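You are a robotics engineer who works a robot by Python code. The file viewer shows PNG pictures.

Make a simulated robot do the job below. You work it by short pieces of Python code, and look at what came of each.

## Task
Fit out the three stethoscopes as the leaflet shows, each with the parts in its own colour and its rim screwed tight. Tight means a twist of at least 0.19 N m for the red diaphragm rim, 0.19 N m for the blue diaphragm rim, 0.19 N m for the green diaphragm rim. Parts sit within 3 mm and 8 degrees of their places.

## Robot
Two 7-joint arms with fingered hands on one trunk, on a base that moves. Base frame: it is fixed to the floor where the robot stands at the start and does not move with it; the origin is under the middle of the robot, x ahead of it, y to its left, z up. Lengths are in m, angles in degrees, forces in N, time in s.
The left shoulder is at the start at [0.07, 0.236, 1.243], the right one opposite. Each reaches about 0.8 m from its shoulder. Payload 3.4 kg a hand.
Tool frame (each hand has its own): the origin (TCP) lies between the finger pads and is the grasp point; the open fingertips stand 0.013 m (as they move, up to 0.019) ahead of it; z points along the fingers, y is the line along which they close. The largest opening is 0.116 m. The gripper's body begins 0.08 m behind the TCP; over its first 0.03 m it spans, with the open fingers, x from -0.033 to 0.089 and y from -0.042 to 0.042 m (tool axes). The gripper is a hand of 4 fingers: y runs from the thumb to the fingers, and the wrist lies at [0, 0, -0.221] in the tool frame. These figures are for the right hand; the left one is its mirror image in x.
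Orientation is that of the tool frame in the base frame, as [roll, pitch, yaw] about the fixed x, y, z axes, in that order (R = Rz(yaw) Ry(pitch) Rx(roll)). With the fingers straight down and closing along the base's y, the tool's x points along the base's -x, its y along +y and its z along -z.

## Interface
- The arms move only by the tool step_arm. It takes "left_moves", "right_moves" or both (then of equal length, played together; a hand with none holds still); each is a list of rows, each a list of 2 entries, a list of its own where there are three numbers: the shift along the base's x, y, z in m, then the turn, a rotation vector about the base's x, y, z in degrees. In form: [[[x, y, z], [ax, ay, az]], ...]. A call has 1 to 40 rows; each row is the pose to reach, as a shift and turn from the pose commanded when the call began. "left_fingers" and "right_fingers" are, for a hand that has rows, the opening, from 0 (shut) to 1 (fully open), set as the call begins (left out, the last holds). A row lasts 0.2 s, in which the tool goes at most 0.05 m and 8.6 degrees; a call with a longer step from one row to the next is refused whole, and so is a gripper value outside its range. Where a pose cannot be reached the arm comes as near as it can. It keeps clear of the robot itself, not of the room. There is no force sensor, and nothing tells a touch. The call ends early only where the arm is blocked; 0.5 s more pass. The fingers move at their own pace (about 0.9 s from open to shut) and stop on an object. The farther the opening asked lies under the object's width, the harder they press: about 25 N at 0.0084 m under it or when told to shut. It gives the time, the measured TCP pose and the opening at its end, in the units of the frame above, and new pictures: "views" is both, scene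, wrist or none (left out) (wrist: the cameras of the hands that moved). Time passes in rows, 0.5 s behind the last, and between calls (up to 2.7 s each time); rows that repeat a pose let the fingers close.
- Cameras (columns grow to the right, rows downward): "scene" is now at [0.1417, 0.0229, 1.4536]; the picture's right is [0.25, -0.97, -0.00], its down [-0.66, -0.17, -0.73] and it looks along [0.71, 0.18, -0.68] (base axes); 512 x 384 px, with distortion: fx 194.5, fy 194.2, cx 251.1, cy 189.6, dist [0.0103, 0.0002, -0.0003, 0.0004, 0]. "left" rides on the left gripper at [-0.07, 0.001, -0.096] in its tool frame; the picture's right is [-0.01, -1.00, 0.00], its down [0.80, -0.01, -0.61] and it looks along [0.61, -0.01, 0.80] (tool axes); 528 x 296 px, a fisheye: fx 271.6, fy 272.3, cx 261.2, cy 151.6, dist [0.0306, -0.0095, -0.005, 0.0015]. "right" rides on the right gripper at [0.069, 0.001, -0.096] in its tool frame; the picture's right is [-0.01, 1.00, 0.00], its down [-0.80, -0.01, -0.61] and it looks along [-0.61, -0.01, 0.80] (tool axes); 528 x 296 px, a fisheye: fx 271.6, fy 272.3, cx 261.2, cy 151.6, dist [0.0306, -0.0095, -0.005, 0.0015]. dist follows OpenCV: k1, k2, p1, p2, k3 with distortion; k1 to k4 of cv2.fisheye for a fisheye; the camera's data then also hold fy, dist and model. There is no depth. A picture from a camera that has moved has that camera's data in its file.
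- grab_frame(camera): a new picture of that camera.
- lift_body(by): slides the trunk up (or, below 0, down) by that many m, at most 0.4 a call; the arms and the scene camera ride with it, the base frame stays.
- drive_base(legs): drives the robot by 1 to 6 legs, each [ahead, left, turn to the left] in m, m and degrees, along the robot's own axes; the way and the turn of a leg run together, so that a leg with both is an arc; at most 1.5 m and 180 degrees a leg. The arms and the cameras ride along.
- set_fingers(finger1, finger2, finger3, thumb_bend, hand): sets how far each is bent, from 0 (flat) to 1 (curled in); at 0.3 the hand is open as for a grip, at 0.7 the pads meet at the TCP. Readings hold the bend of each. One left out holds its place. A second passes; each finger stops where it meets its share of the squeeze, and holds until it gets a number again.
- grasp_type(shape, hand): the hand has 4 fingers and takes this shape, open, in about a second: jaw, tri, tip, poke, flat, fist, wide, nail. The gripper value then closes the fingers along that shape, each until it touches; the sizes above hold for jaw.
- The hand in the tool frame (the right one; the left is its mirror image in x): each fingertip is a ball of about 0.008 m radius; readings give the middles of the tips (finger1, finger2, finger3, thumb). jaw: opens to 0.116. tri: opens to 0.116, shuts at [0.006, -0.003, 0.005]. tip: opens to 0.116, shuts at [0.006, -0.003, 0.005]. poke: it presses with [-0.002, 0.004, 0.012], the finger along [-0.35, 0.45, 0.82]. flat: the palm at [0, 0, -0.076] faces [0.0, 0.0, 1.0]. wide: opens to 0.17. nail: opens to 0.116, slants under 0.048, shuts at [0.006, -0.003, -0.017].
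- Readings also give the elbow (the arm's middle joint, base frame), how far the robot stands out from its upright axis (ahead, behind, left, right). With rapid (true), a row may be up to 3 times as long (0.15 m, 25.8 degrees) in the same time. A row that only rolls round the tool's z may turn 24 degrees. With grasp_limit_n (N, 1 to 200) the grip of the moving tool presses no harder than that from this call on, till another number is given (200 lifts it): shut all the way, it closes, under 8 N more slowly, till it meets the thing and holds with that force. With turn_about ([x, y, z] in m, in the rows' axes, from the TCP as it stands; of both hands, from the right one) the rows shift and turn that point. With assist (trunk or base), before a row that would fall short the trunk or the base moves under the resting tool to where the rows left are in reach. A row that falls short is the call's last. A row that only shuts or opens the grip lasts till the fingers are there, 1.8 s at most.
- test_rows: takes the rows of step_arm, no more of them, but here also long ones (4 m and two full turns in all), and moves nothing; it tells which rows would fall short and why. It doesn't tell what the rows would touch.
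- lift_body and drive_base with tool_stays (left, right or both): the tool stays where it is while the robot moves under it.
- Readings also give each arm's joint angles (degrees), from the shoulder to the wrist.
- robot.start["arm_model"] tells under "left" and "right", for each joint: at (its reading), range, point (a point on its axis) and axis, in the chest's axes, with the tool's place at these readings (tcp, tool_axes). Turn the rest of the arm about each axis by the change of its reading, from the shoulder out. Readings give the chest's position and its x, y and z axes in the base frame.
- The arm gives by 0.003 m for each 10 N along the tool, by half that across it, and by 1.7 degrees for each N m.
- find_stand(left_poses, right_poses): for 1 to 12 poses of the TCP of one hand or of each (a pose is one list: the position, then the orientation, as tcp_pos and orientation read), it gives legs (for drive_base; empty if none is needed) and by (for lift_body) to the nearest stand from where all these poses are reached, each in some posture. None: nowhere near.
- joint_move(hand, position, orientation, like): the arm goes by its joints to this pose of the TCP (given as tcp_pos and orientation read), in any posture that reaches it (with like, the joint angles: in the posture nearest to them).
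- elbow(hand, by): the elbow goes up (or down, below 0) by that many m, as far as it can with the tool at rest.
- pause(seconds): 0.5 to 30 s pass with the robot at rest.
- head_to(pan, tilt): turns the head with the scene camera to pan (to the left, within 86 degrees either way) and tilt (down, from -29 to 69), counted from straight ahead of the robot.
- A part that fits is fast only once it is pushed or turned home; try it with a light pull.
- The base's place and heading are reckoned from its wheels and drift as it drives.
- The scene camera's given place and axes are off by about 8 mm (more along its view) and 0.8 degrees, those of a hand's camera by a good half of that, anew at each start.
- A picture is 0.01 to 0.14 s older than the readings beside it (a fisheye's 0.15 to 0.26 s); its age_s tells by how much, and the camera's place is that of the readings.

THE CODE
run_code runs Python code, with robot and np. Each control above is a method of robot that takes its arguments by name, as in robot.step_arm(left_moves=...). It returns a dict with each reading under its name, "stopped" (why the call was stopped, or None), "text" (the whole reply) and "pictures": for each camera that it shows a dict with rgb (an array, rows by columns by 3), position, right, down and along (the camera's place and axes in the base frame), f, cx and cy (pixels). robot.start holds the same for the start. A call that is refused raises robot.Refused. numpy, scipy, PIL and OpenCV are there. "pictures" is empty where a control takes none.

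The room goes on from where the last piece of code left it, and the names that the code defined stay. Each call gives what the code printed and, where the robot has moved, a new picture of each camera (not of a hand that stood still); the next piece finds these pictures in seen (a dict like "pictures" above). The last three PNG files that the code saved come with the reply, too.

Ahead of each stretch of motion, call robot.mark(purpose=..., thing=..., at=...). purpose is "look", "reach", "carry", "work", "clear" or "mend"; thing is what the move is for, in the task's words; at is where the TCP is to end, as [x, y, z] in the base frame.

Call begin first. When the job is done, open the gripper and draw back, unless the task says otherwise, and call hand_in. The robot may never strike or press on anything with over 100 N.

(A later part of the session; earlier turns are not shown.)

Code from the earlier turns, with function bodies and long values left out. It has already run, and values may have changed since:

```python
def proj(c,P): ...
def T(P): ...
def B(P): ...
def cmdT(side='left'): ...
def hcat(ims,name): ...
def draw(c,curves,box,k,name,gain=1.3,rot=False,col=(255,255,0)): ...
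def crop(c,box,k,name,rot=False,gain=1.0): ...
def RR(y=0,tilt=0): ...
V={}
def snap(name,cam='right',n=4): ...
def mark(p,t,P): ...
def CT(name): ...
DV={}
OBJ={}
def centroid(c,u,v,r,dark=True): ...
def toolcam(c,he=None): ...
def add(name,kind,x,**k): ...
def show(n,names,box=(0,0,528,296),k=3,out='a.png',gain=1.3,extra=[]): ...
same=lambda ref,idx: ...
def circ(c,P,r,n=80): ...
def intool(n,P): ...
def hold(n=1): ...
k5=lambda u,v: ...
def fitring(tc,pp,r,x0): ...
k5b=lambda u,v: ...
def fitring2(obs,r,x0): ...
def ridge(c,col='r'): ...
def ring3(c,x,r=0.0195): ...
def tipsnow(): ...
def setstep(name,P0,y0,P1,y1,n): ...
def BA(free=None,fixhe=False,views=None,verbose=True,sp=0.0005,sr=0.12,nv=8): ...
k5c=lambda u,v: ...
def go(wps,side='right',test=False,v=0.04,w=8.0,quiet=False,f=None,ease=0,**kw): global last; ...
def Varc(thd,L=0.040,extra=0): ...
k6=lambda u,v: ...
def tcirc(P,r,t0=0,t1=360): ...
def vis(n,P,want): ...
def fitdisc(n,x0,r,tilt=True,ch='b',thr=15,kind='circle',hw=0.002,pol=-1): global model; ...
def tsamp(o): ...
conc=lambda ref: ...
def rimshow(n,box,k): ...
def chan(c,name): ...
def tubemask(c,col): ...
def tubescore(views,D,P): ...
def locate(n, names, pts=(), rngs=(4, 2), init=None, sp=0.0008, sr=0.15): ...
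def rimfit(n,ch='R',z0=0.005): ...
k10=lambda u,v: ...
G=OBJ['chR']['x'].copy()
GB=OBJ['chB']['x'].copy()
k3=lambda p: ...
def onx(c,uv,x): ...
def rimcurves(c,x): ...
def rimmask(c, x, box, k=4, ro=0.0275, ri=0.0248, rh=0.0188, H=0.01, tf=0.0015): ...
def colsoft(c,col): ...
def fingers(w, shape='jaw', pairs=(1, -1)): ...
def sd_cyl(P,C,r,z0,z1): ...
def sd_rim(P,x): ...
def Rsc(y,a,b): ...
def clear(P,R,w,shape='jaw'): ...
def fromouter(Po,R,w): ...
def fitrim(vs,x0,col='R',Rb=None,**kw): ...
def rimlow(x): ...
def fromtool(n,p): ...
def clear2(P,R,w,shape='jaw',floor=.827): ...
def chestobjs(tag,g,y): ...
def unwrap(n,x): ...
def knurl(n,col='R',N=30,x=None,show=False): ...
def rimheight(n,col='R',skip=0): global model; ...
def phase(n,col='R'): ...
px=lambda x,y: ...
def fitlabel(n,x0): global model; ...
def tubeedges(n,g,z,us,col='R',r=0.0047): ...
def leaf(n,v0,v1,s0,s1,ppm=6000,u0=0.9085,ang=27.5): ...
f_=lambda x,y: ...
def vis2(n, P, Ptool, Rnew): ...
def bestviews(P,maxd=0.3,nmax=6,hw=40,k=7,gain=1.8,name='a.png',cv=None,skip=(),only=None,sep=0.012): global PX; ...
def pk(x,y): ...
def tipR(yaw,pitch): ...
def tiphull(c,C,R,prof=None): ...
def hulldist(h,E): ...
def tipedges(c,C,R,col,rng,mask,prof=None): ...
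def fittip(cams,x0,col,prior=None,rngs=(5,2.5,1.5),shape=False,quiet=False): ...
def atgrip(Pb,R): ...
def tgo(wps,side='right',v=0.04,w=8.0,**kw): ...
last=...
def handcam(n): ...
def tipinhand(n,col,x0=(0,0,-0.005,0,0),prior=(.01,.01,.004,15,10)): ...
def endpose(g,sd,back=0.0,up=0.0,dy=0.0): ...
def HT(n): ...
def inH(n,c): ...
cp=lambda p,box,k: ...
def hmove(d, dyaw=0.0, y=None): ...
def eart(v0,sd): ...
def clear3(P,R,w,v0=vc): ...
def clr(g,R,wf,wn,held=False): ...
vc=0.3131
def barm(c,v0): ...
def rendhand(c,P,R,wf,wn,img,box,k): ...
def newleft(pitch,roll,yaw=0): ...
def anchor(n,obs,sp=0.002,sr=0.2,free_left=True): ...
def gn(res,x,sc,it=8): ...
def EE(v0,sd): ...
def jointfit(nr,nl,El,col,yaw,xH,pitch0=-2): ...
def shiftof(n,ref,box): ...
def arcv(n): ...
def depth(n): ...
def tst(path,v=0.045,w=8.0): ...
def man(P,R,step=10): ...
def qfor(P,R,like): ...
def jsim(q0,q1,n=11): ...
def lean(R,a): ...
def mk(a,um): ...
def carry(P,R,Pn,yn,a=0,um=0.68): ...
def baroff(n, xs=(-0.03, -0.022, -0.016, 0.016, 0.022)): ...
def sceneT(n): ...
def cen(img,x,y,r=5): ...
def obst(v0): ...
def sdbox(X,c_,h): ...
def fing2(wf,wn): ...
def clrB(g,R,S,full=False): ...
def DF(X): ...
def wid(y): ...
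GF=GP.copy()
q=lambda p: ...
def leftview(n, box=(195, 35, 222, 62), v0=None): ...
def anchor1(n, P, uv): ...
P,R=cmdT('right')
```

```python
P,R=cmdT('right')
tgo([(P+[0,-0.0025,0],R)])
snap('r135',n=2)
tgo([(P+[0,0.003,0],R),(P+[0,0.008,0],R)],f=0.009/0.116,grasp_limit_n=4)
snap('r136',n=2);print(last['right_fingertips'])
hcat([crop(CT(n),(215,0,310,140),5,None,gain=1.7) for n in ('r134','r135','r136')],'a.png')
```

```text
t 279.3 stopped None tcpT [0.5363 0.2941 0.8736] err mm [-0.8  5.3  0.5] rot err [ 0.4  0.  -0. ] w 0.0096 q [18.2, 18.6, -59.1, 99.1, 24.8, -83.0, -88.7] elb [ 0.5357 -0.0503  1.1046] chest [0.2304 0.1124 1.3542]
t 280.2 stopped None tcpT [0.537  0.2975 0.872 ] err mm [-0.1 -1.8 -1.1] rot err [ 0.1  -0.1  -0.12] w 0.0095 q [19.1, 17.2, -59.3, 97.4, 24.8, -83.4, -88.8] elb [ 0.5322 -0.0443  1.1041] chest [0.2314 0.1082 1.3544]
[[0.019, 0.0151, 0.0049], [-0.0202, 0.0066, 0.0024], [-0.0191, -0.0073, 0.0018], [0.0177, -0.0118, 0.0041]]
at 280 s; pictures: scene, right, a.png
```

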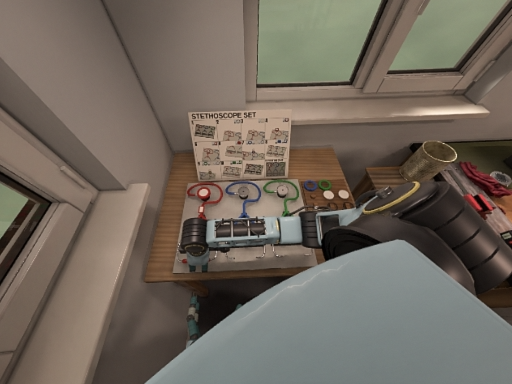

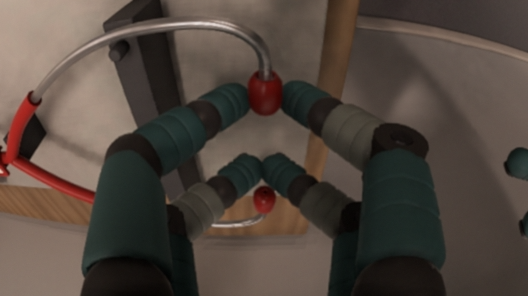

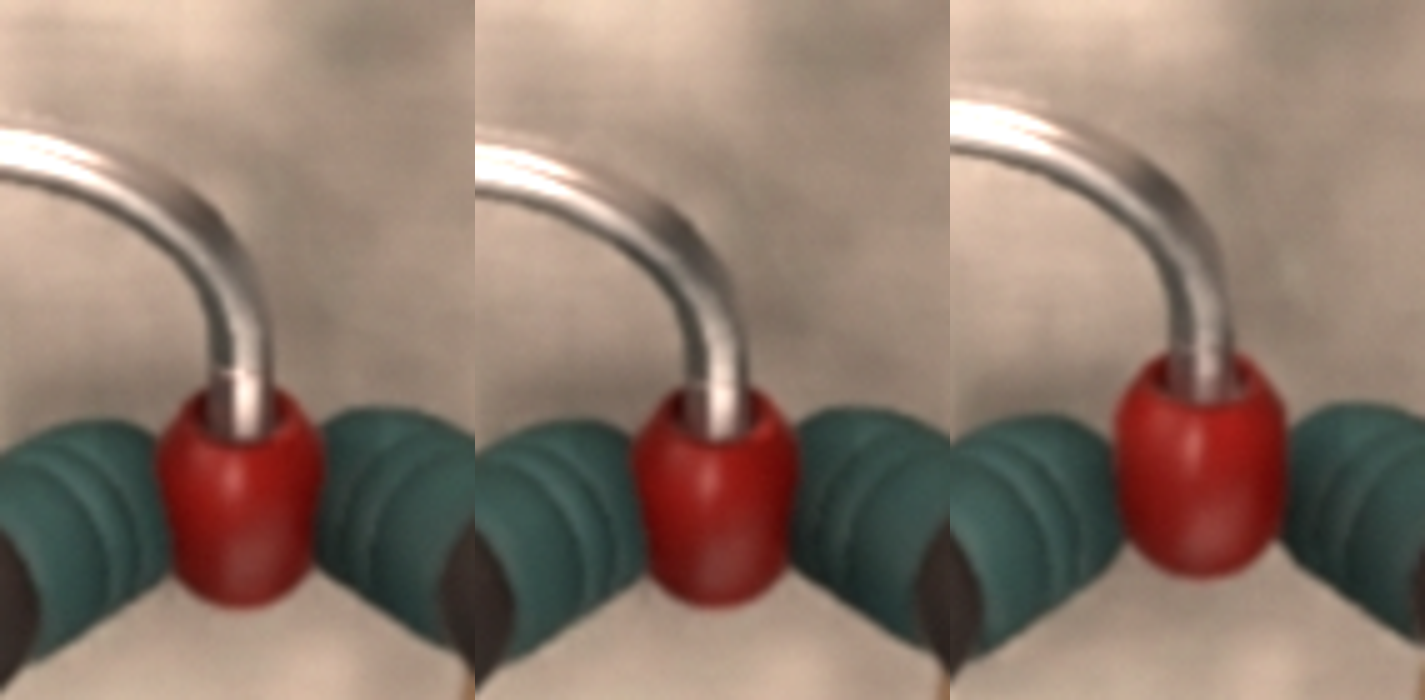

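```python
GP=GF.copy();TL=26
print({y:clear2([GB[0],GB[1],0.879],RR(y),0.036) for y in (0,-90,-180)})
P,R=cmdT('right');gm=OBJ['gasM']['x'][:3];print(OBJ['gasM'])
def topick(P,R,Pn,y0,yn,um=0.69):
    return [(np.array([um-0.06,P[1]-0.07,0.93]),RR(y0+(yn-y0)*.2)),(np.array([um+0.01,0.03,0.935]),RR(y0+(yn-y0)*.55)),(Pn+[-0.005,0.07,0.045],RR(y0+(yn-y0)*.9)),(Pn+[0,0.01,0.012],RR(yn)),(Pn,RR(yn))]
Ph=np.array([gm[0],gm[1],0.866])
for yn in (-180,-90,0):
    path=[(P+[0,0.001,0.008],R),(P+[0.008,-0.004,0.032],R)]+topick(P,R,Ph,-89,yn)
    print(yn,tst(path+[(Ph+[0,0,-0.022],RR(yn)),(Ph+[0,0,0.04],RR(yn)),(np.array([GB[0],GB[1],0.9]),RR(yn)),(np.array([GB[0],GB[1],0.878]),RR(yn))]))
print(list(OBJ))
```

```text
{0: {'tube': (11.4, (-1, -1)), 'chest': (1.5, (1, 1)), 'plate': (36.0, (1, 1))}, -90: {'tube': (11.5, (1, 1)), 'chest': (1.5, (1, 1)), 'plate': (36.0, (1, 1))}, -180: {'tube': (11.4, (1, 1)), 'chest': (1.5, (1, 1)), 'plate': (36.0, (1, 1))}}
{'kind': 'ring', 'x': array([ 0.7358, -0.2253,  0.8396,  0.0195]), 'ch': 'r', 'hw': 0.002, 'prior': <function <lambda>.<locals>.<lambda> at 0x7f25dbba58a0>}
-180 (31, 'every row is in reach')
-90 (31, 'every row is in reach')
0 (31, 'right hand would fall short: row 12, 13, 14, 15, 16, 17, 18, 19, 20, 21, 22, 23, 24, 25, 26, 27, 28, 29, 30, 31 (row 12: joint 7 at its end (1 is at the shoulder); short ')
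['diaL', 'diaM', 'diaR', 'gasL', 'gasM', 'gasR', 'tagG', 'tagR', 'tagB', 'chG', 'chB', 'chR', 'baseR', 'wallR', 'lipR', 'rimB', 'rimG', 'rimR', 'rimBo', 'rimGo', 'rimRo', 'rimRb', 'baseR2', 'wallR2', 'lipR2', 'diaRed', 'R90basea', 'R90baseb', 'R90walla', 'R90wallb', 'R90dia', 'rimRed']
at 280 s; pictures: scene
```

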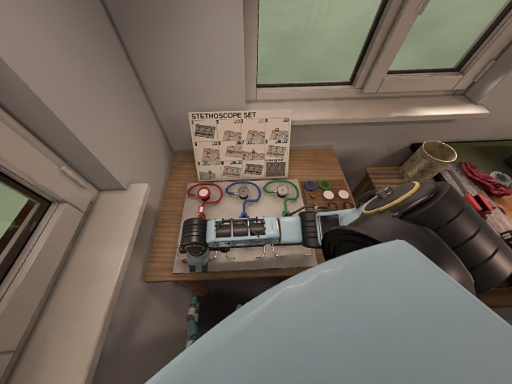

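```python
P,R=cmdT('right');yn=-90
mark('reach','gasket',(gm[0],gm[1],0.8455))
path=[(P+[0,0,0.001],R),(P+[0,0.001,0.012],R),(P+[0.01,-0.008,0.038],R)]+topick(P,R,Ph,-89,yn)
tgo(path,v=0.045,f=0.040/0.116,grasp_limit_n=10,ease=2)
snap('r137',n=4);snap('l51','left',n=6)
locate('r137',['gasM','diaM','gasR','diaR','tagG']);print(np.round(intool('r137',gm)*1e3,1))
show('r137',['gasM','diaM','gasR','diaR','tagG'],out='a.png');crop(CT('l51'),(70,25,230,85),9,'b.png',gain=1.5)
```

```text
t 284.8 stopped None tcpT [ 0.7363 -0.2253  0.8659] err mm [ 0.5 -0.1 -0.1] rot err [0.1 0.1 0.2] w 0.04 q [-17.1, 94.6, -43.9, 89.9, 99.4, -29.4, -153.7] elb [ 0.5873 -0.268   1.3491] chest [0.2314 0.108  1.3537]
r137 dv [ 0.7  0.4 -0.1] [ 0.06 -0.07  0.14] {'gasM': 37, 'diaM': 27, 'gasR': 10, 'diaR': 22}
[-1.3  1.2 26. ]
at 285 s; pictures: scene, right, a.png, b.png
```

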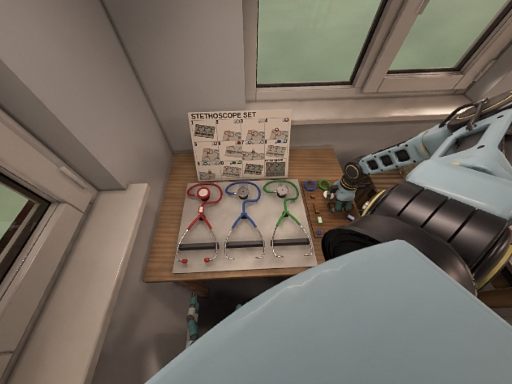

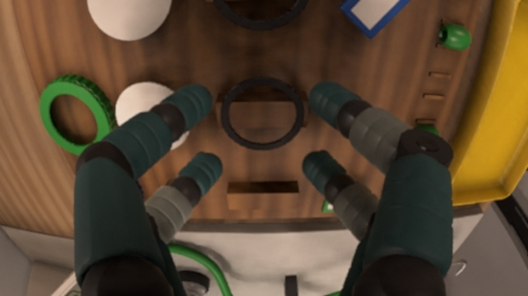

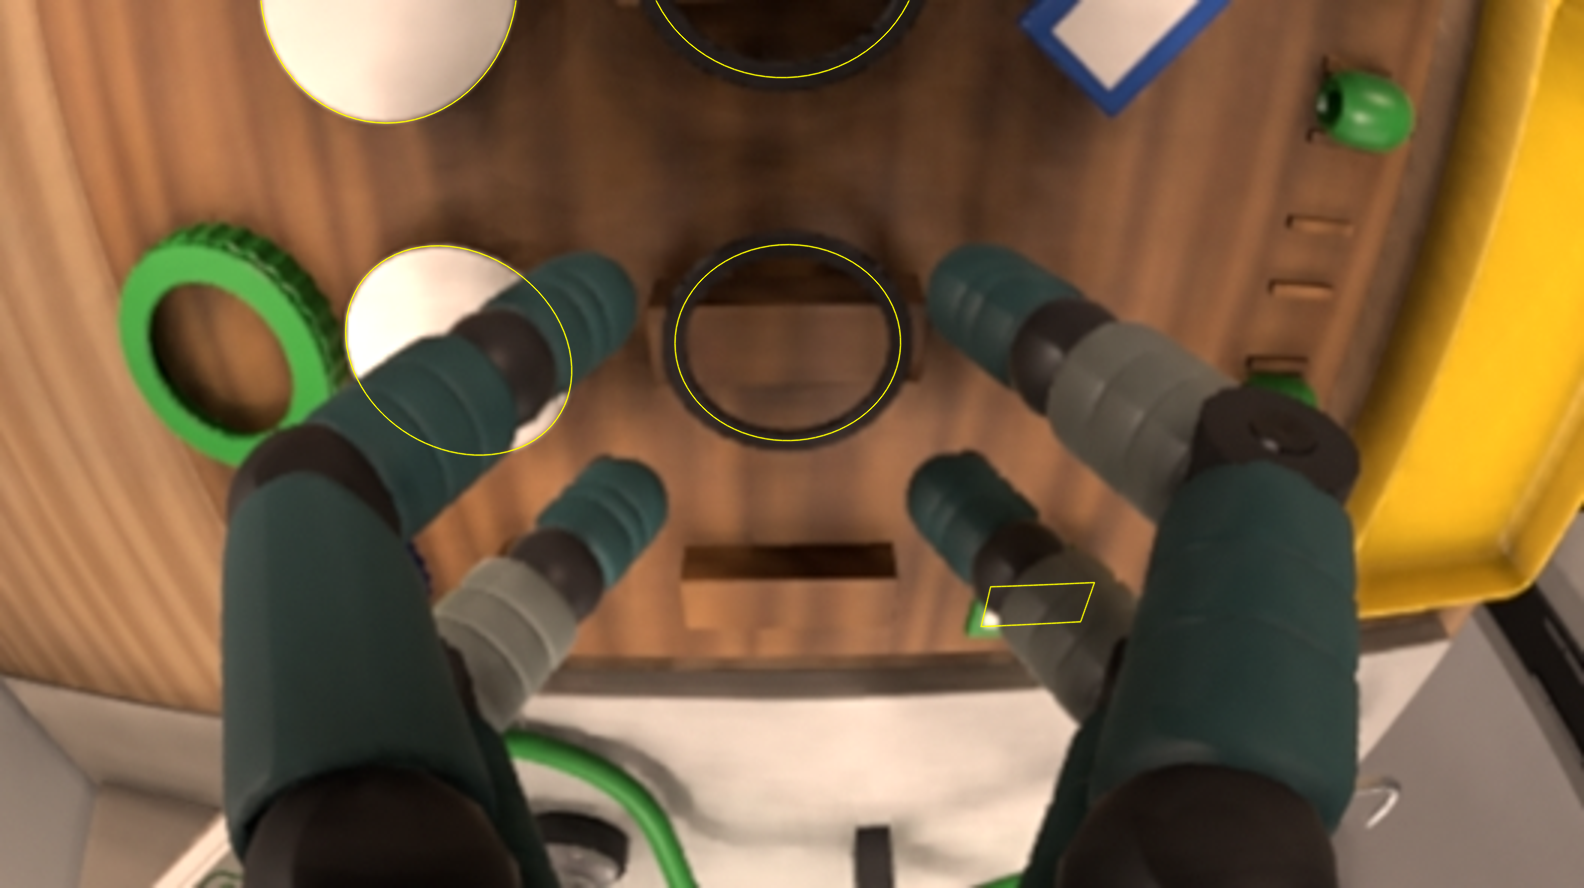

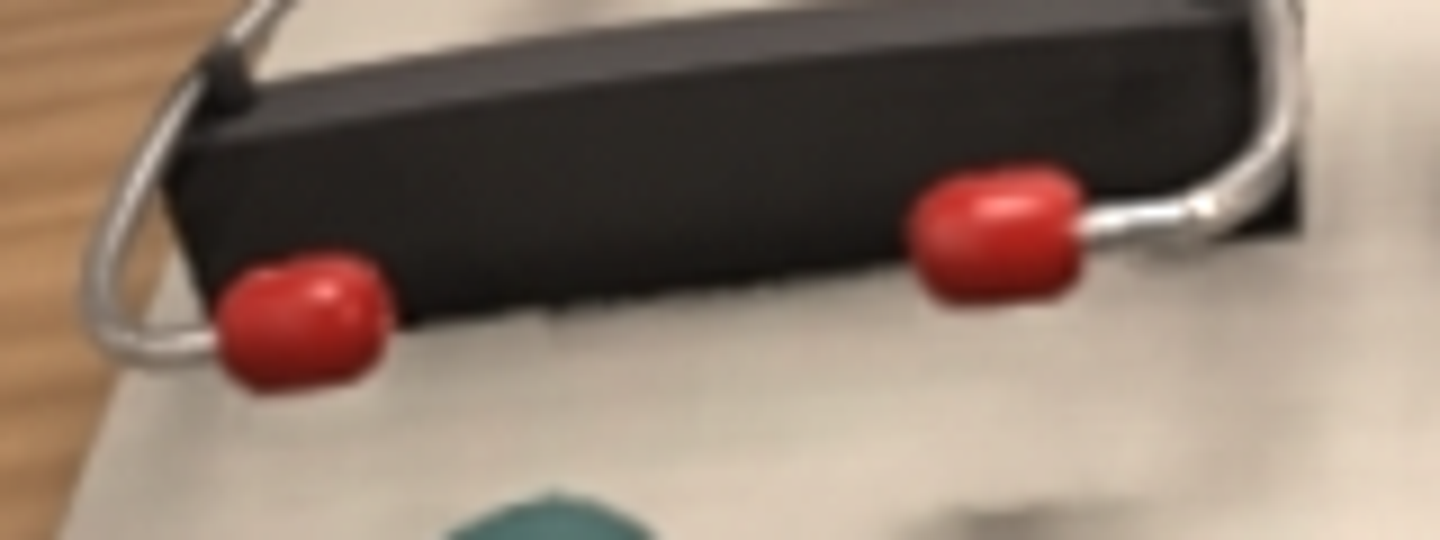

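```python
leftview('l51',(205,10,260,58));cl=CT('l51')
for sd in (1,-1):
    x=fittip([cl],(0.535,vc+sd*0.0378,0.8672,90*sd,0),'R',prior=(.0003,.01,.003,2,5));print('mouth beyond end',round((abs(x[1]-vc)+0.0087-0.0362)*1e3,1))
Pg=vis('r137',gm,(0.0003,0.0005,0.006));print(Pg,cmdT('right')[0])
P,R=cmdT('right')
print(tst([(Pg,R),(Pg+[0,0,0.03],R),(np.array([0.77,-0.12,0.905]),R),(np.array([0.80,0.05,0.905]),R),(np.array([GB[0],GB[1],0.895]),R),(np.array([GB[0],GB[1],0.878]),R)]))
```

```text
l51 shift [-1.74 -0.54]
tip [535.  350.9 866.1] [90.04  1.73  1.    1.  ] [46] med 0.3
mouth beyond end 10.3
tip [535.  275.6 867.2] [-89.45   1.35   1.     1.  ] [47] med 0.28
mouth beyond end 10.0
[ 0.7351 -0.2237  0.846 ] [ 0.7358 -0.2253  0.866 ]
(13, 'every row is in reach')
at 285 s; pictures: scene
```

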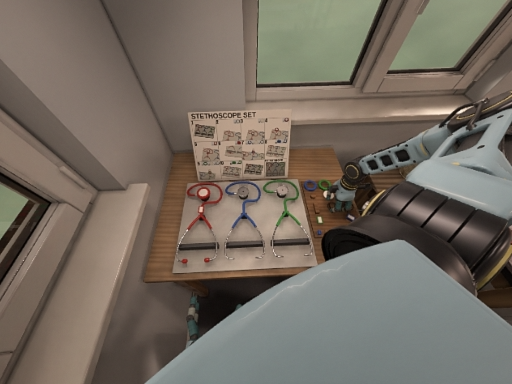

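```python
tgo([(Pg,R)],ease=2)
snap('r138',n=4);locate('r138',['gasM','diaM','gasR','diaR'],init=DV['r137']);print(np.round(intool('r138',gm)*1e3,1),last['right_fingertips'])
show('r138',['gasM','diaM'],box=(130,40,400,230),k=5,out='a.png',gain=1.7)
```

```text
t 286.6 stopped None tcpT [ 0.7339 -0.2238  0.8464] err mm [-1.2 -0.1  0.4] rot err [0.1 0.1 0.1] w 0.04 q [-16.4, 89.5, -42.6, 86.7, 94.5, -31.1, -152.5] elb [ 0.5813 -0.2687  1.3266] chest [0.2313 0.1081 1.3537]
r138 dv [ 0.8 -2.  -0.2] [ 0.04 -0.14  0.23] {'gasM': 35, 'diaM': 30, 'gasR': 10, 'diaR': 22}
[0.3 0.2 6.4] [[0.0194, 0.0285, 0.0052], [-0.0189, 0.0278, 0.0054], [-0.0194, -0.0276, 0.0035], [0.0184, -0.028, 0.0056]]
at 287 s; pictures: scene, right, a.png
```

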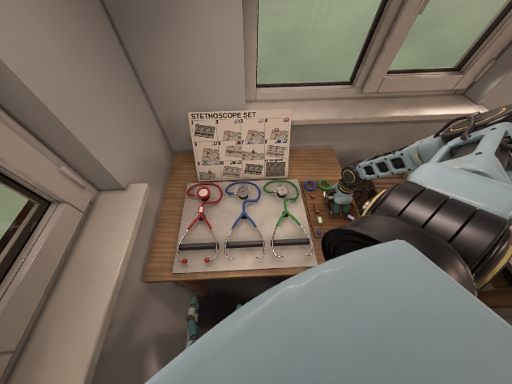

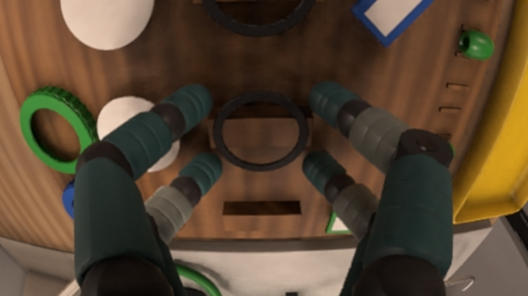

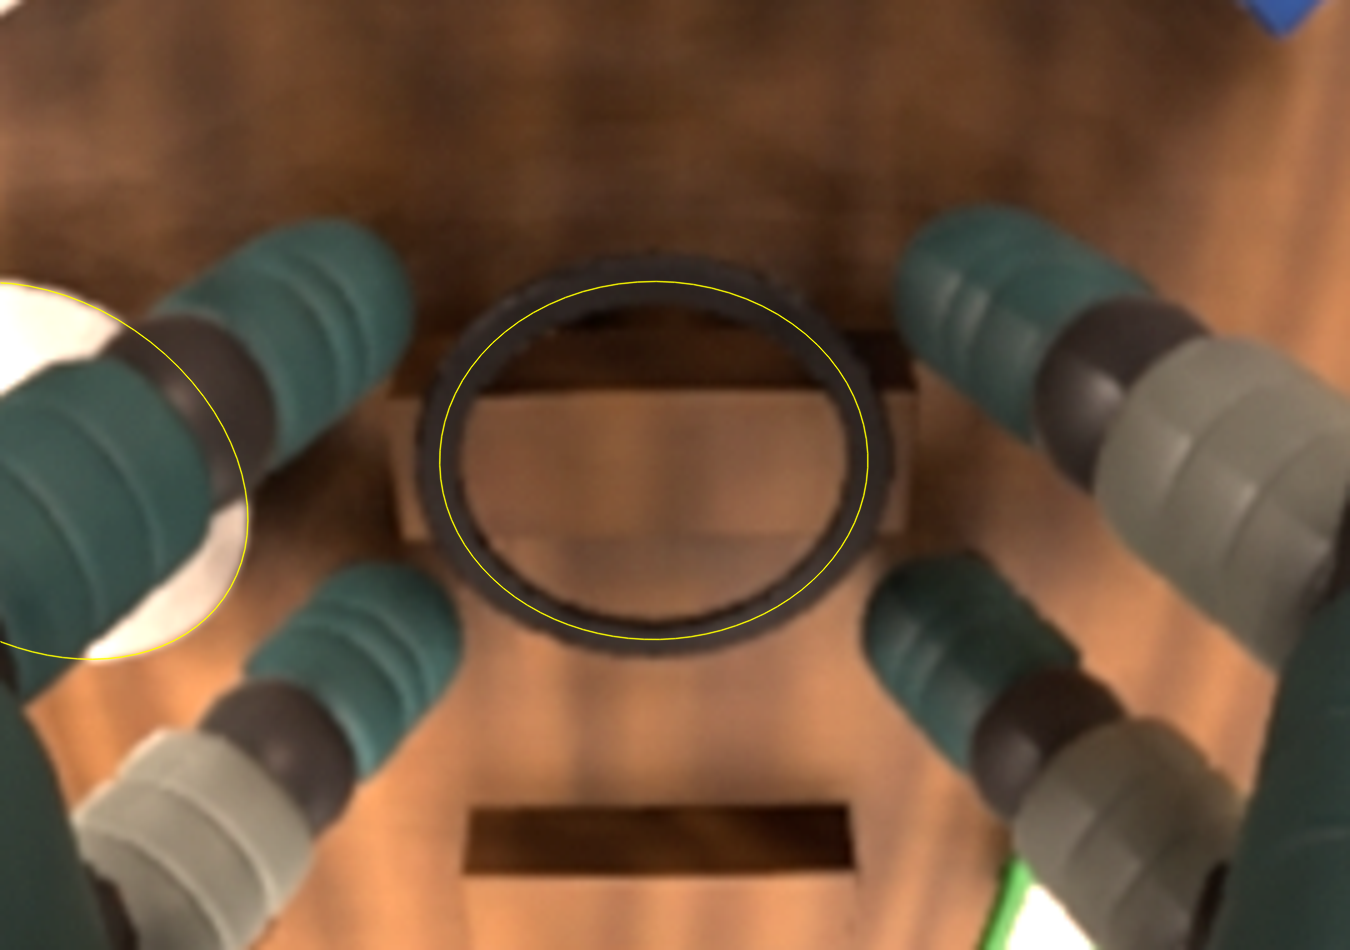

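```python
P,R=cmdT('right')
tgo([(P+[0,0,-0.0002],R)],f=0.0265/0.116,grasp_limit_n=2);print(last['right_fingertips'])
snap('r139',n=2);x,cv=fitdisc('r139',(0.0003,0.0003,0.006),0.0195,ch='r',kind='ring',thr=3)
mark('carry','gasket',(GB[0],GB[1],0.879))
tgo([(P+[0,0,0.006],R),(P+[0.002,0.003,0.02],R)],quiet=True);print(last['right_fingertips'])
snap('r140',n=2);x2,cv2_=fitdisc('r140',x[:3],0.0195,ch='r',kind='ring',thr=3)
hcat([draw(toolcam(V['r139']),[cv],(180,70,350,200),4,None,gain=1.7),draw(toolcam(V['r140']),[cv2_],(180,70,350,200),4,None,gain=1.7)],'a.png')
```

```text
t 287.5 stopped None tcpT [ 0.734  -0.2237  0.8464] err mm [-1.2 -0.   0.6] rot err [0.1 0.1 0.1] w 0.0306 q [-16.4, 89.5, -42.6, 86.7, 94.5, -31.1, -152.5] elb [ 0.5813 -0.2687  1.3266] chest [0.2313 0.1081 1.3537]
[[0.0188, 0.0219, 0.0041], [-0.0193, 0.0209, 0.0041], [-0.0183, -0.0221, 0.0036], [0.0177, -0.0223, 0.004]]
disc in tool [-0.1  0.4  5.2] tilt [0.8 2.1] n 34 rms 0.16
[[0.0188, 0.0219, 0.0041], [-0.0193, 0.0209, 0.0041], [-0.0183, -0.0221, 0.0036], [0.0177, -0.0223, 0.004]]
disc in tool [-0.1  0.4  5.7] tilt [-0.4  0.9] n 39 rms 0.12
at 288 s; pictures: scene, right, a.png
```

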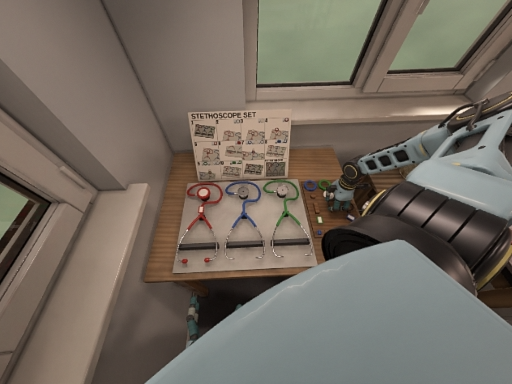

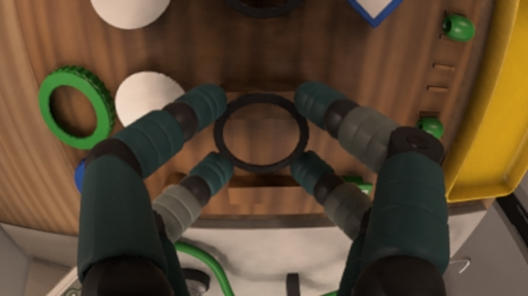

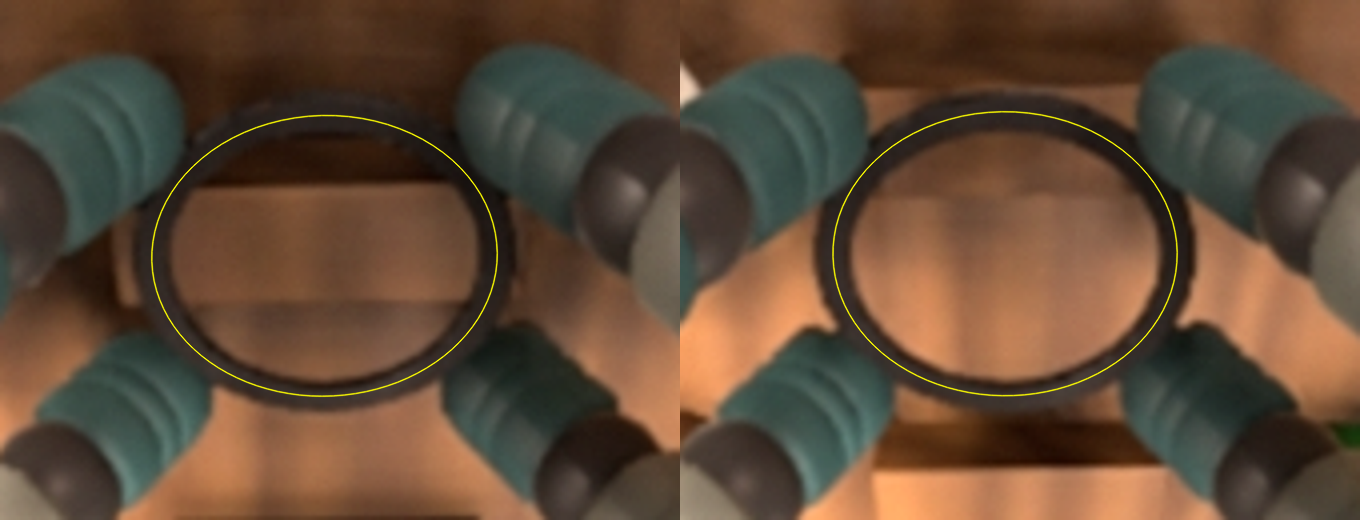

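```python
P,R=cmdT('right');Pn=np.array([GB[0],GB[1],0.890])
tgo([(np.array([0.742,-0.20,0.892]),R),(np.array([0.765,-0.11,0.905]),R),(np.array([0.805,0.09,0.903]),R),(Pn+[0,-0.008,0.005],R),(Pn,R)],v=0.042,ease=2)
snap('r141',n=4);x2,cv2_=fitdisc('r141',x2[:3],0.0195,ch='g',kind='ring',thr=3);print(last['right_fingertips'])
c=CT('r141');draw(c,[cv2_,proj(c,[GB]),proj(c,circ([GB[0],GB[1],0.868],0.0241)) if False else proj(c,np.array([[GB[0]+0.0241*np.cos(t),GB[1]+0.0241*np.sin(t),0.868] for t in np.linspace(0,2*np.pi,80)]))],(150,40,380,220),6,'a.png',gain=1.3)
```

```text
t 292.2 stopped None tcpT [0.814  0.1439 0.8895] err mm [-0.4 -0.4 -0.5] rot err [-0.   0.1  0.1] w 0.0293 q [34.0, 34.7, -42.6, 71.7, 47.0, -82.8, -126.2] elb [ 0.6201 -0.0839  1.1697] chest [0.2319 0.1097 1.3527]
disc in tool [-0.1  0.5  6.1] tilt [-0.3  0.5] n 46 rms 0.14
[[0.0194, 0.0208, 0.0037], [-0.0193, 0.0209, 0.0041], [-0.0183, -0.0221, 0.0036], [0.0177, -0.0223, 0.004]]
at 292 s; pictures: scene, right, a.png
```

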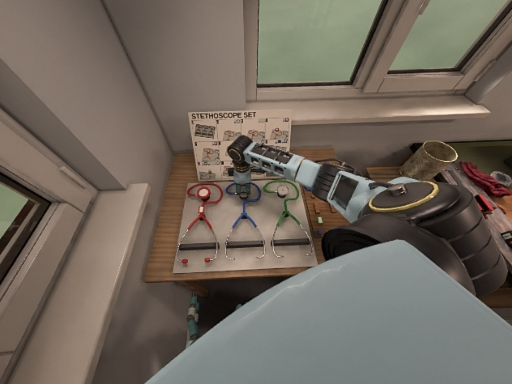

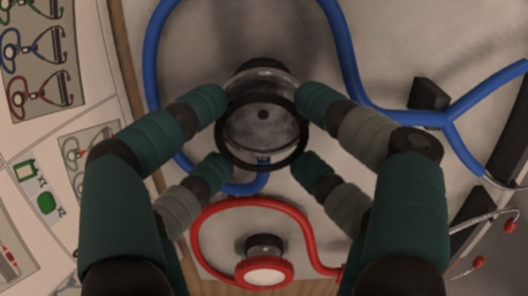

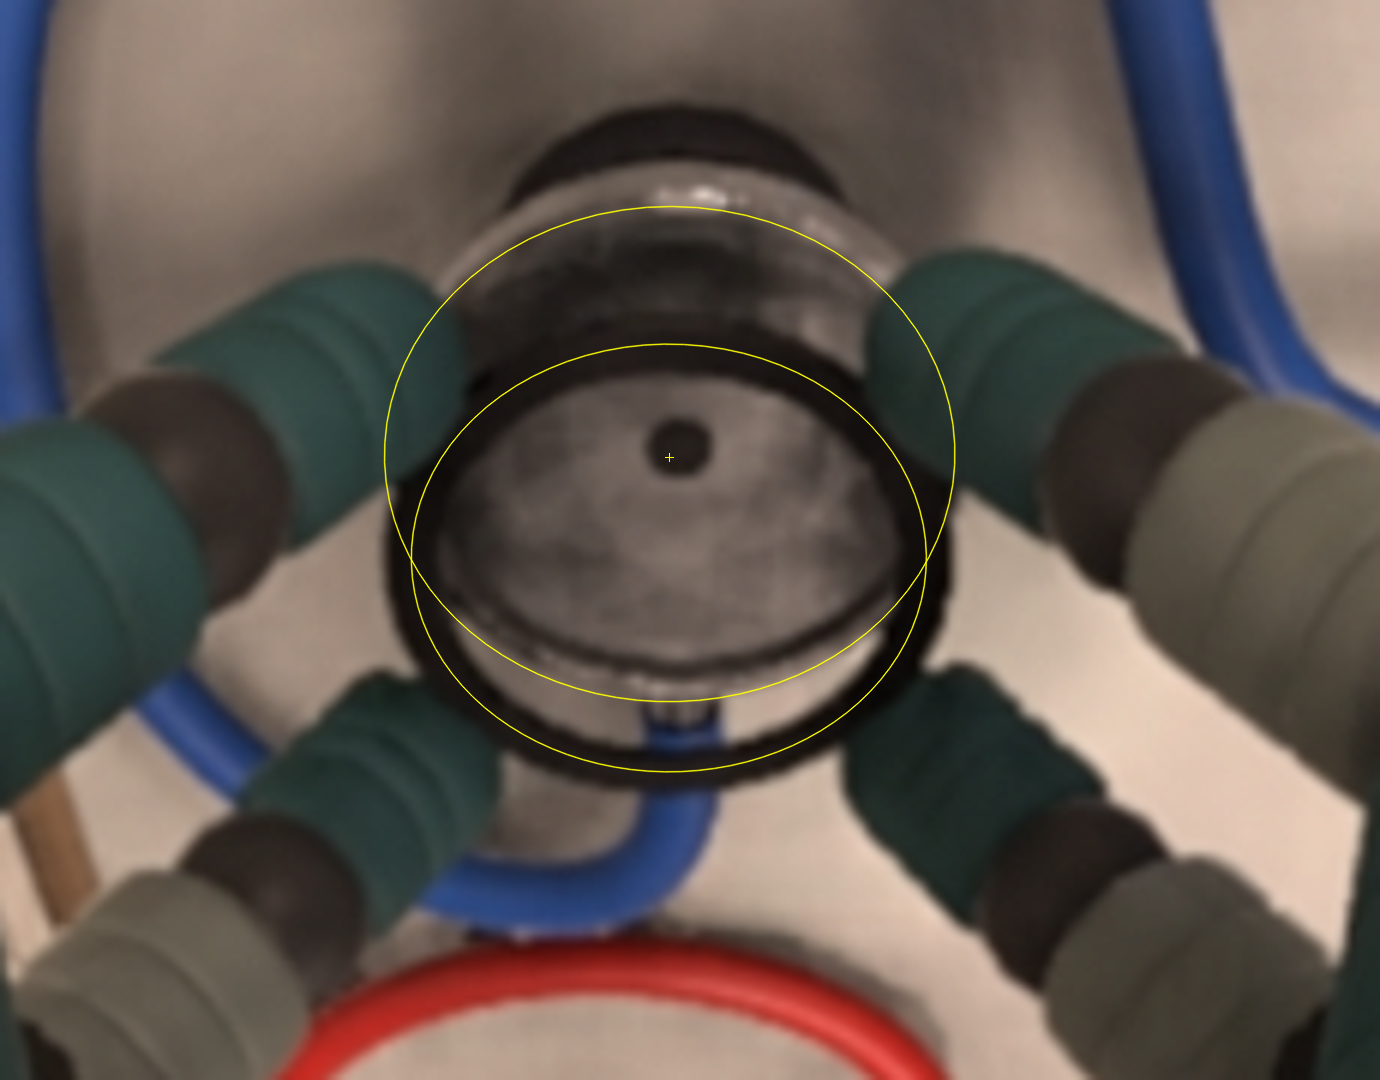

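```python
n='r141';uv=centroid(V[n],*cp((679,448),(150,40),6),7.5);print(uv)
names=chestobjs('B90',GB,-90)[:4]
add('B90base','circle',[GB[0],GB[1],0.8303,0.0197],ch='g',pol=1,thr=3,arc=(-90-40,-90+40))
add('B90wall','circle',[GB[0],GB[1],0.8598,0.0241],ch='g',pol=-1,thr=3,arc=(-90-28,-90+28))
names=['B90base','B90wall']
locate(n,names,pts=[('chB',uv)],sp=0.0015);print(np.round(intool(n,GB)*1e3,1),OBJ['chB'])
show(n,names+['chB','rimRed'],box=(150,40,380,296),k=4,out='a.png',gain=1.5)
```

```text
(np.float64(262.62334993380824), np.float64(113.85276429426968))
r141 dv [0.7 0.2 0.8] [ 0.11 -0.04 -0.01] {'B90base': 24, 'B90wall': 24}
[-0.5  1.5 26.6] {'kind': 'point', 'x': array([0.8143, 0.1443, 0.8649])}
at 292 s; pictures: a.png
```

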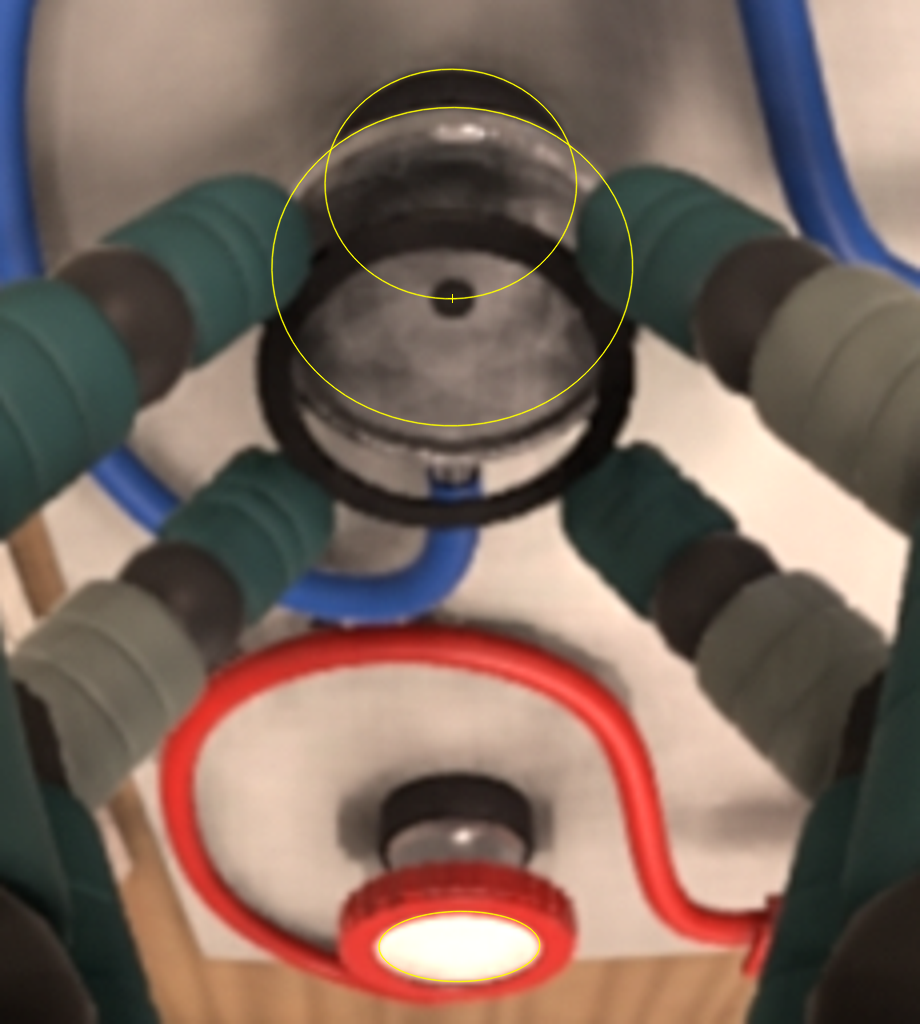

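```python
Pn=vis('r141',GB,(-0.0001,0.0005,0.0143));print(Pn)
tgo([(Pn,R)],ease=2)
n='r142';snap(n,n=3);c=CT(n);DV[n]=DV['r141'].copy();uv=centroid(V[n],*proj(CT(n),GB)[0],8.5)
locate(n,['B90base','B90wall','rimRed'],pts=[('chB',uv)],sp=0.0015,init=DV['r141']);print(np.round(intool(n,GB)*1e3,1))
x2,cv2_=fitdisc(n,x2[:3],0.0195,ch='g',kind='ring',thr=3)
show(n,names+['chB','rimRed'],box=(170,50,360,210),k=6,out='a.png',gain=1.7,extra=[cv2_])
```

```text
[0.8133 0.1447 0.8777]
t 292.9 stopped None tcpT [0.813  0.1445 0.8786] err mm [-0.4 -0.3  0.9] rot err [-0.   0.1  0.1] w 0.0293 q [33.8, 33.7, -43.0, 69.6, 46.5, -81.1, -126.8] elb [ 0.6202 -0.0833  1.1669] chest [0.2315 0.1096 1.3528]
r142 dv [-0.6 -0.7  0.5] [-0.06  0.01  0.04] {'B90base': 24, 'B90wall': 24, 'rimRed': 33}
[-0.2 -0.2 14.8]
disc in tool [0.1 0.4 6. ] tilt [-0.1  1. ] n 46 rms 0.21
at 293 s; pictures: scene, right, a.png
```

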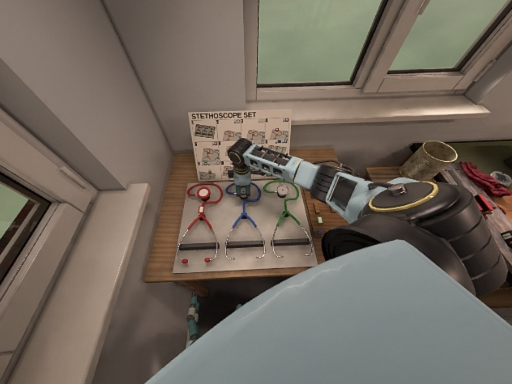

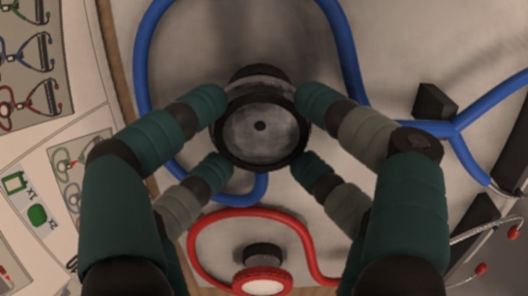

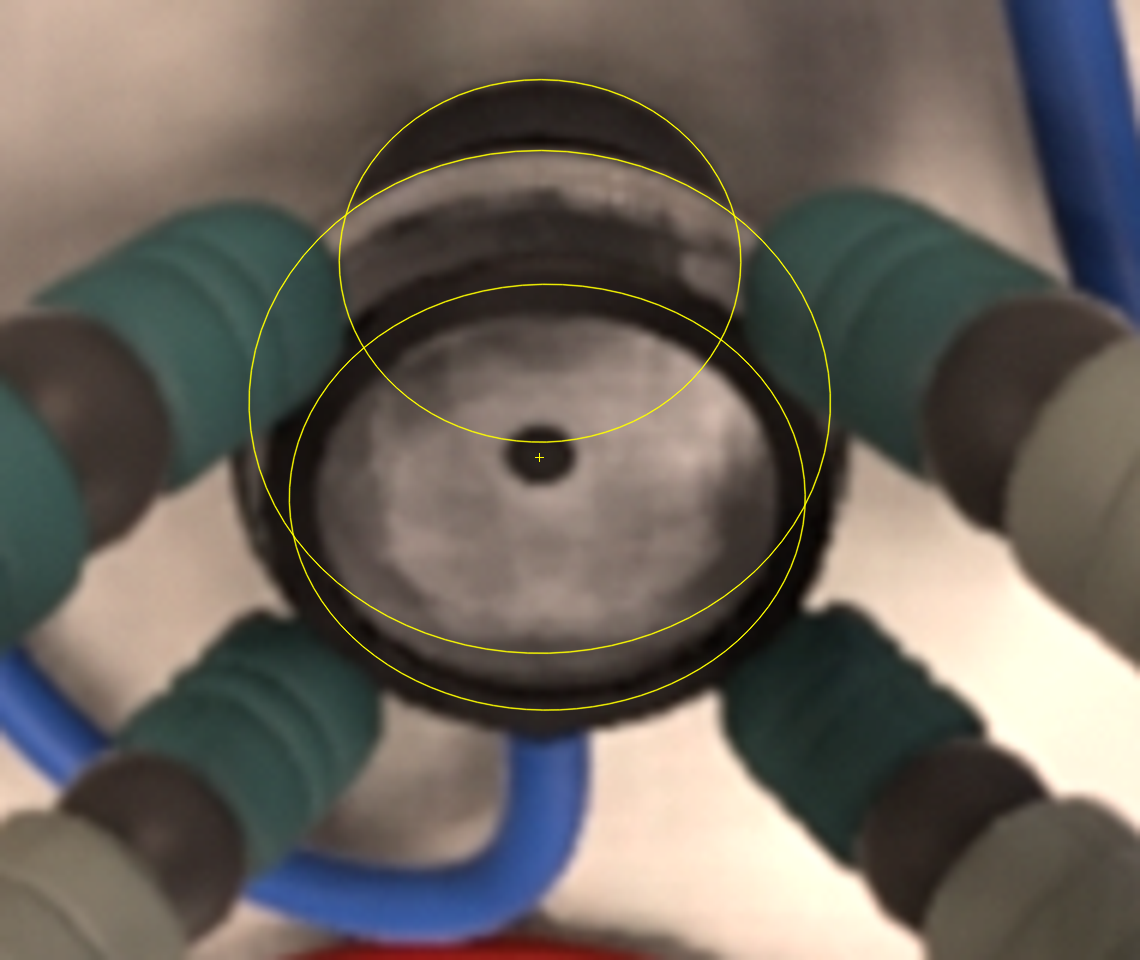

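```python
Pn=vis('r142',GB,(0.0,0.0003,0.0142))
tgo([(Pn,R)],quiet=True)
tgo(hold(1),f=0.037/0.116,grasp_limit_n=10)
n='r143';snap(n,n=4);DV[n]=DV['r142'].copy();uv=centroid(V[n],*proj(CT(n),GB)[0],8.5)
locate(n,['B90base','B90wall','rimRed'],pts=[('chB',uv)],sp=0.0015,init=DV['r142']);fl=intool(n,GB);print(np.round(fl*1e3,1))
x3,cv3=fitdisc(n,fl-[0,0,0.001],0.0195,ch='g',kind='ring',thr=3)
hcat([crop(CT(n),(190,60,330,200),5,None,gain=2.0),draw(CT(n),[cv3],(190,60,330,200),5,None,gain=2.0)],'a.png')
```

```text
t 294.0 stopped None tcpT [0.8124 0.144  0.8775] err mm [-1.4 -1.   0.5] rot err [-0.   0.1  0.1] w 0.0363 q [33.7, 33.6, -43.1, 69.4, 46.5, -80.9, -126.9] elb [ 0.6156 -0.0809  1.1677] chest [0.232  0.1098 1.3526]
r143 dv [ 1.5 -1.5  1.3] [ 0.01 -0.06  0.  ] {'B90base': 24, 'B90wall': 24, 'rimRed': 30}
[-0.  -0.1 13.3]
disc in tool [ 0.3  0.5 11. ] tilt [-0.8 -1.3] n 45 rms 0.23
at 294 s; pictures: scene, right, a.png
```

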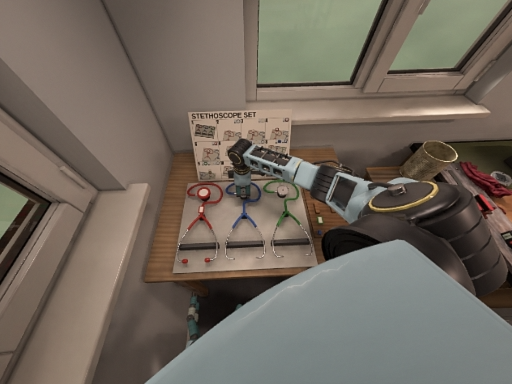

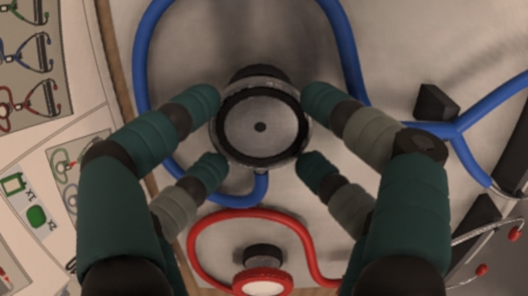

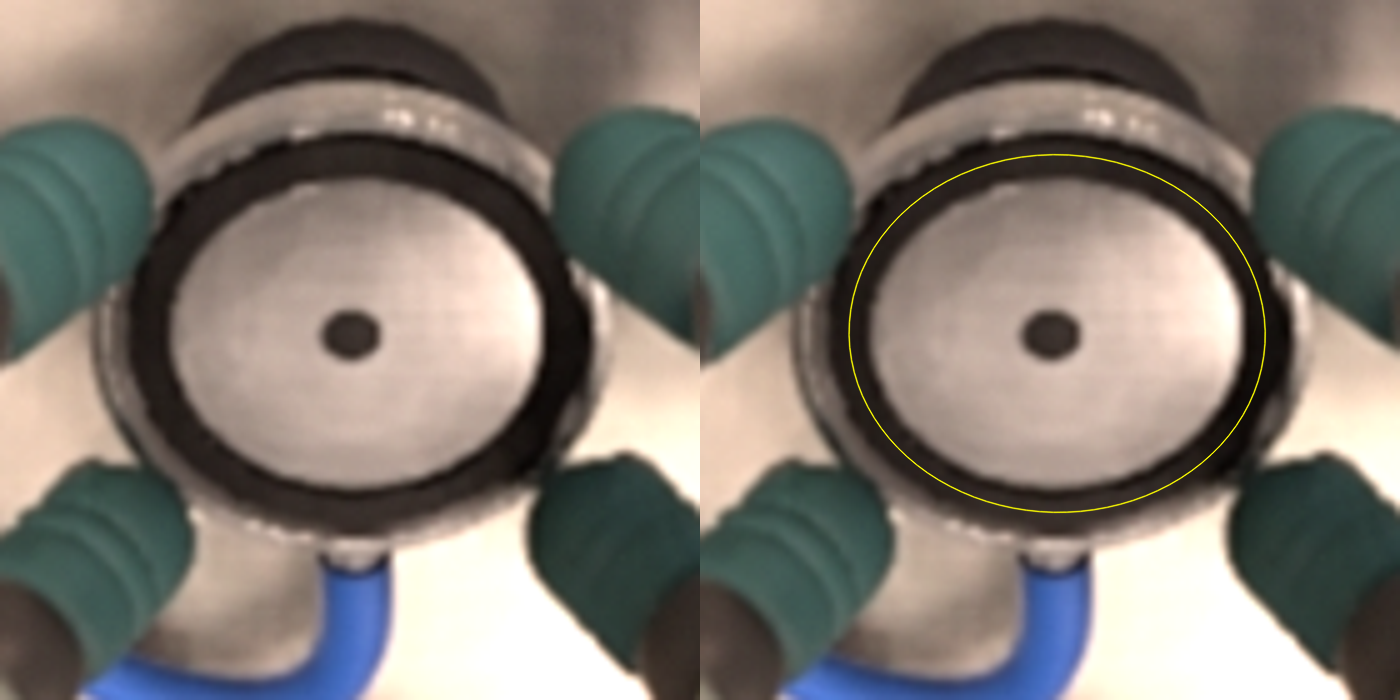

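```python
for n,c in V.items():
    if n[0]=='r' and c.get('cmd') is not None:
        p=T(c['cmd'][0])
        if np.linalg.norm(p[:2]-G[:2])<0.01 and int(n[1:])<50: print(n,np.round(p,4),np.round(c['tips'][0,1]-c['tips'][3,1],4),end='; ')
```

```text
r9 [0.8116 0.311  0.905 ] 0.0414; r30 [0.8149 0.3129 0.887 ] 0.0414; r31 [0.8139 0.3127 0.8795] 0.0414; r32 [0.8138 0.3137 0.8787] 0.0414; r33 [0.8138 0.3137 0.8787] 0.0492; r38 [0.815  0.3127 0.892 ] 0.0548; r39 [0.815  0.3127 0.892 ] 0.0548;
at 294 s; pictures: none, as the robot has not moved
```

```python
n='r33';fl0=intool(n,G);print(np.round(fl0*1e3,1));x4,cv4=fitdisc(n,fl0-[0,0,0.001],0.0195,ch='g',kind='ring',thr=3)
hcat([crop(CT(n),(190,60,330,200),5,None,gain=1.6),crop(CT('r143'),(190,60,330,200),5,None,gain=2.0)],'a.png')
for n in ('r33','r143'):
    c=V[n];tc_=toolcam(c);f0=intool(n,G if n=='r33' else GB);uv=centroid(c,*proj(tc_,f0)[0],8.5)
    xi,_=fitdisc(n,f0-[0,0,0.001],0.0176,ch='g',kind='circle',thr=3,pol=-1);print(n,'hole px',np.round(uv,1),'inner edge centre px',np.round(proj(tc_,xi[:3])[0],1))
```

```text
[-0.3  1.3 15. ]
disc in tool [ 9.4 -0.  -5.6] tilt [-5.1  4.7] n 15 rms 0.07
disc in tool [12.8  1.  -8.4] tilt [-0.4  0.1] n 45 rms 0.12
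r33 hole px [261.  141.2] inner edge centre px [261.8 129.1]
disc in tool [-0.5  0.5 12.7] tilt [0.1 1.7] n 48 rms 0.1
r143 hole px [259.6 126.6] inner edge centre px [260.8 128.6]
at 294 s; pictures: a.png
```

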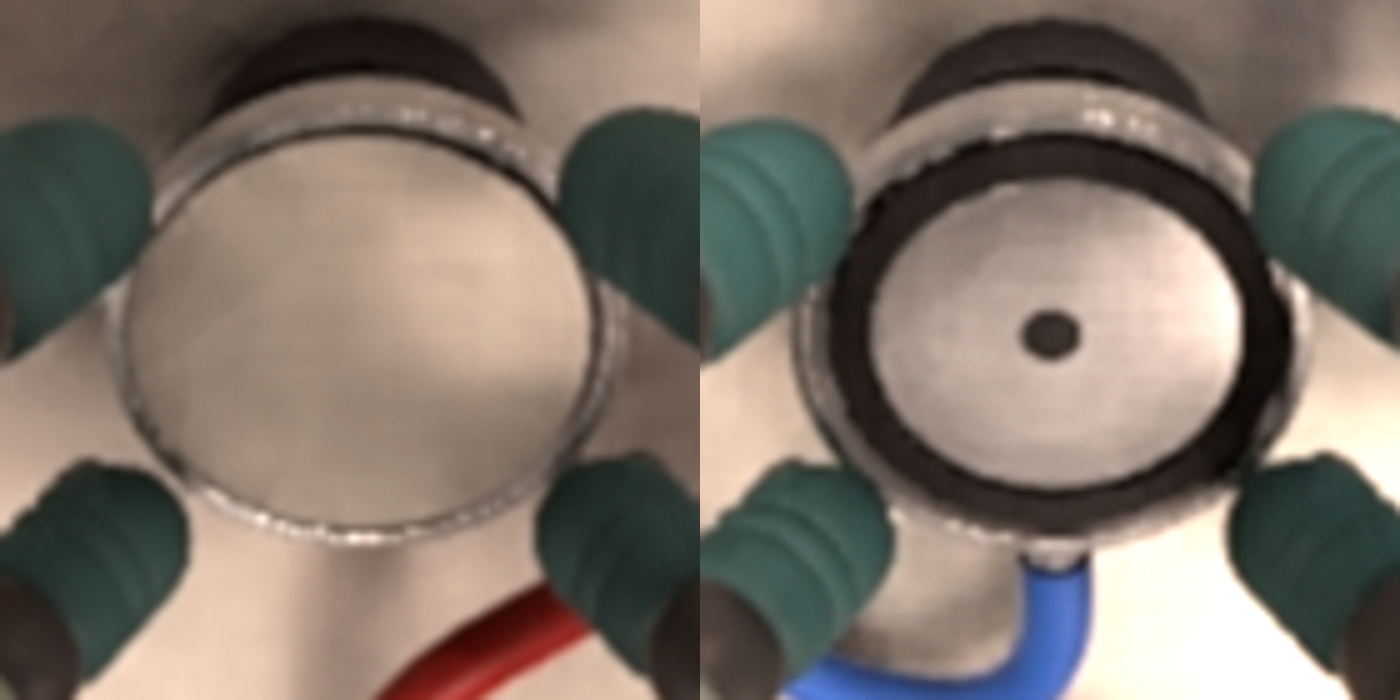

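```python
P,R=cmdT('right');dm=OBJ['diaM']['x'][:3];Ph=np.array([dm[0],dm[1],0.864]);Rn=RR(-180)
mark('reach','diaphragm',(dm[0],dm[1],0.8455))
path=[(P+[0,0,0.016],R),(P+[-0.002,-0.03,0.032],RR(-97)),(Ph+[0.004,0.09,0.045],RR(-165)),(Ph+[0,0.02,0.018],Rn),(Ph,Rn)]
print(tst(path+[(Ph+[0,0,-0.02],Rn),(Ph+[0,0,0.04],Rn),(np.array([GB[0],GB[1],0.9]),Rn),(np.array([GB[0],GB[1],0.878]),Rn)]))
tgo(path,v=0.045,f=0.040/0.116,ease=2)
n='r144';snap(n,n=4);locate(n,['diaM','diaR','gasR','rimB','rimG']);print(np.round(intool(n,dm)*1e3,1))
show(n,['diaM','diaR','gasR','rimB','rimG'],out='a.png')
```

```text
(27, 'every row is in reach')
t 298.2 stopped None tcpT [ 0.7953 -0.2261  0.8637] err mm [-0.7 -0.7 -0.3] rot err [-0.  -0.2 -0. ] w 0.0399 q [-26.3, 64.3, 4.5, 75.2, 71.4, -62.1, -73.9] elb [ 0.534  -0.2716  1.2358] chest [0.2315 0.1071 1.3531]
r144 dv [ 0.5 -0.9  0. ] [-0.02 -0.18  0.13] {'diaM': 48, 'diaR': 22, 'gasR': 21, 'rimB': 15, 'rimG': 48}
[-0.3  1.4 24.6]
at 298 s; pictures: scene, right, a.png
```

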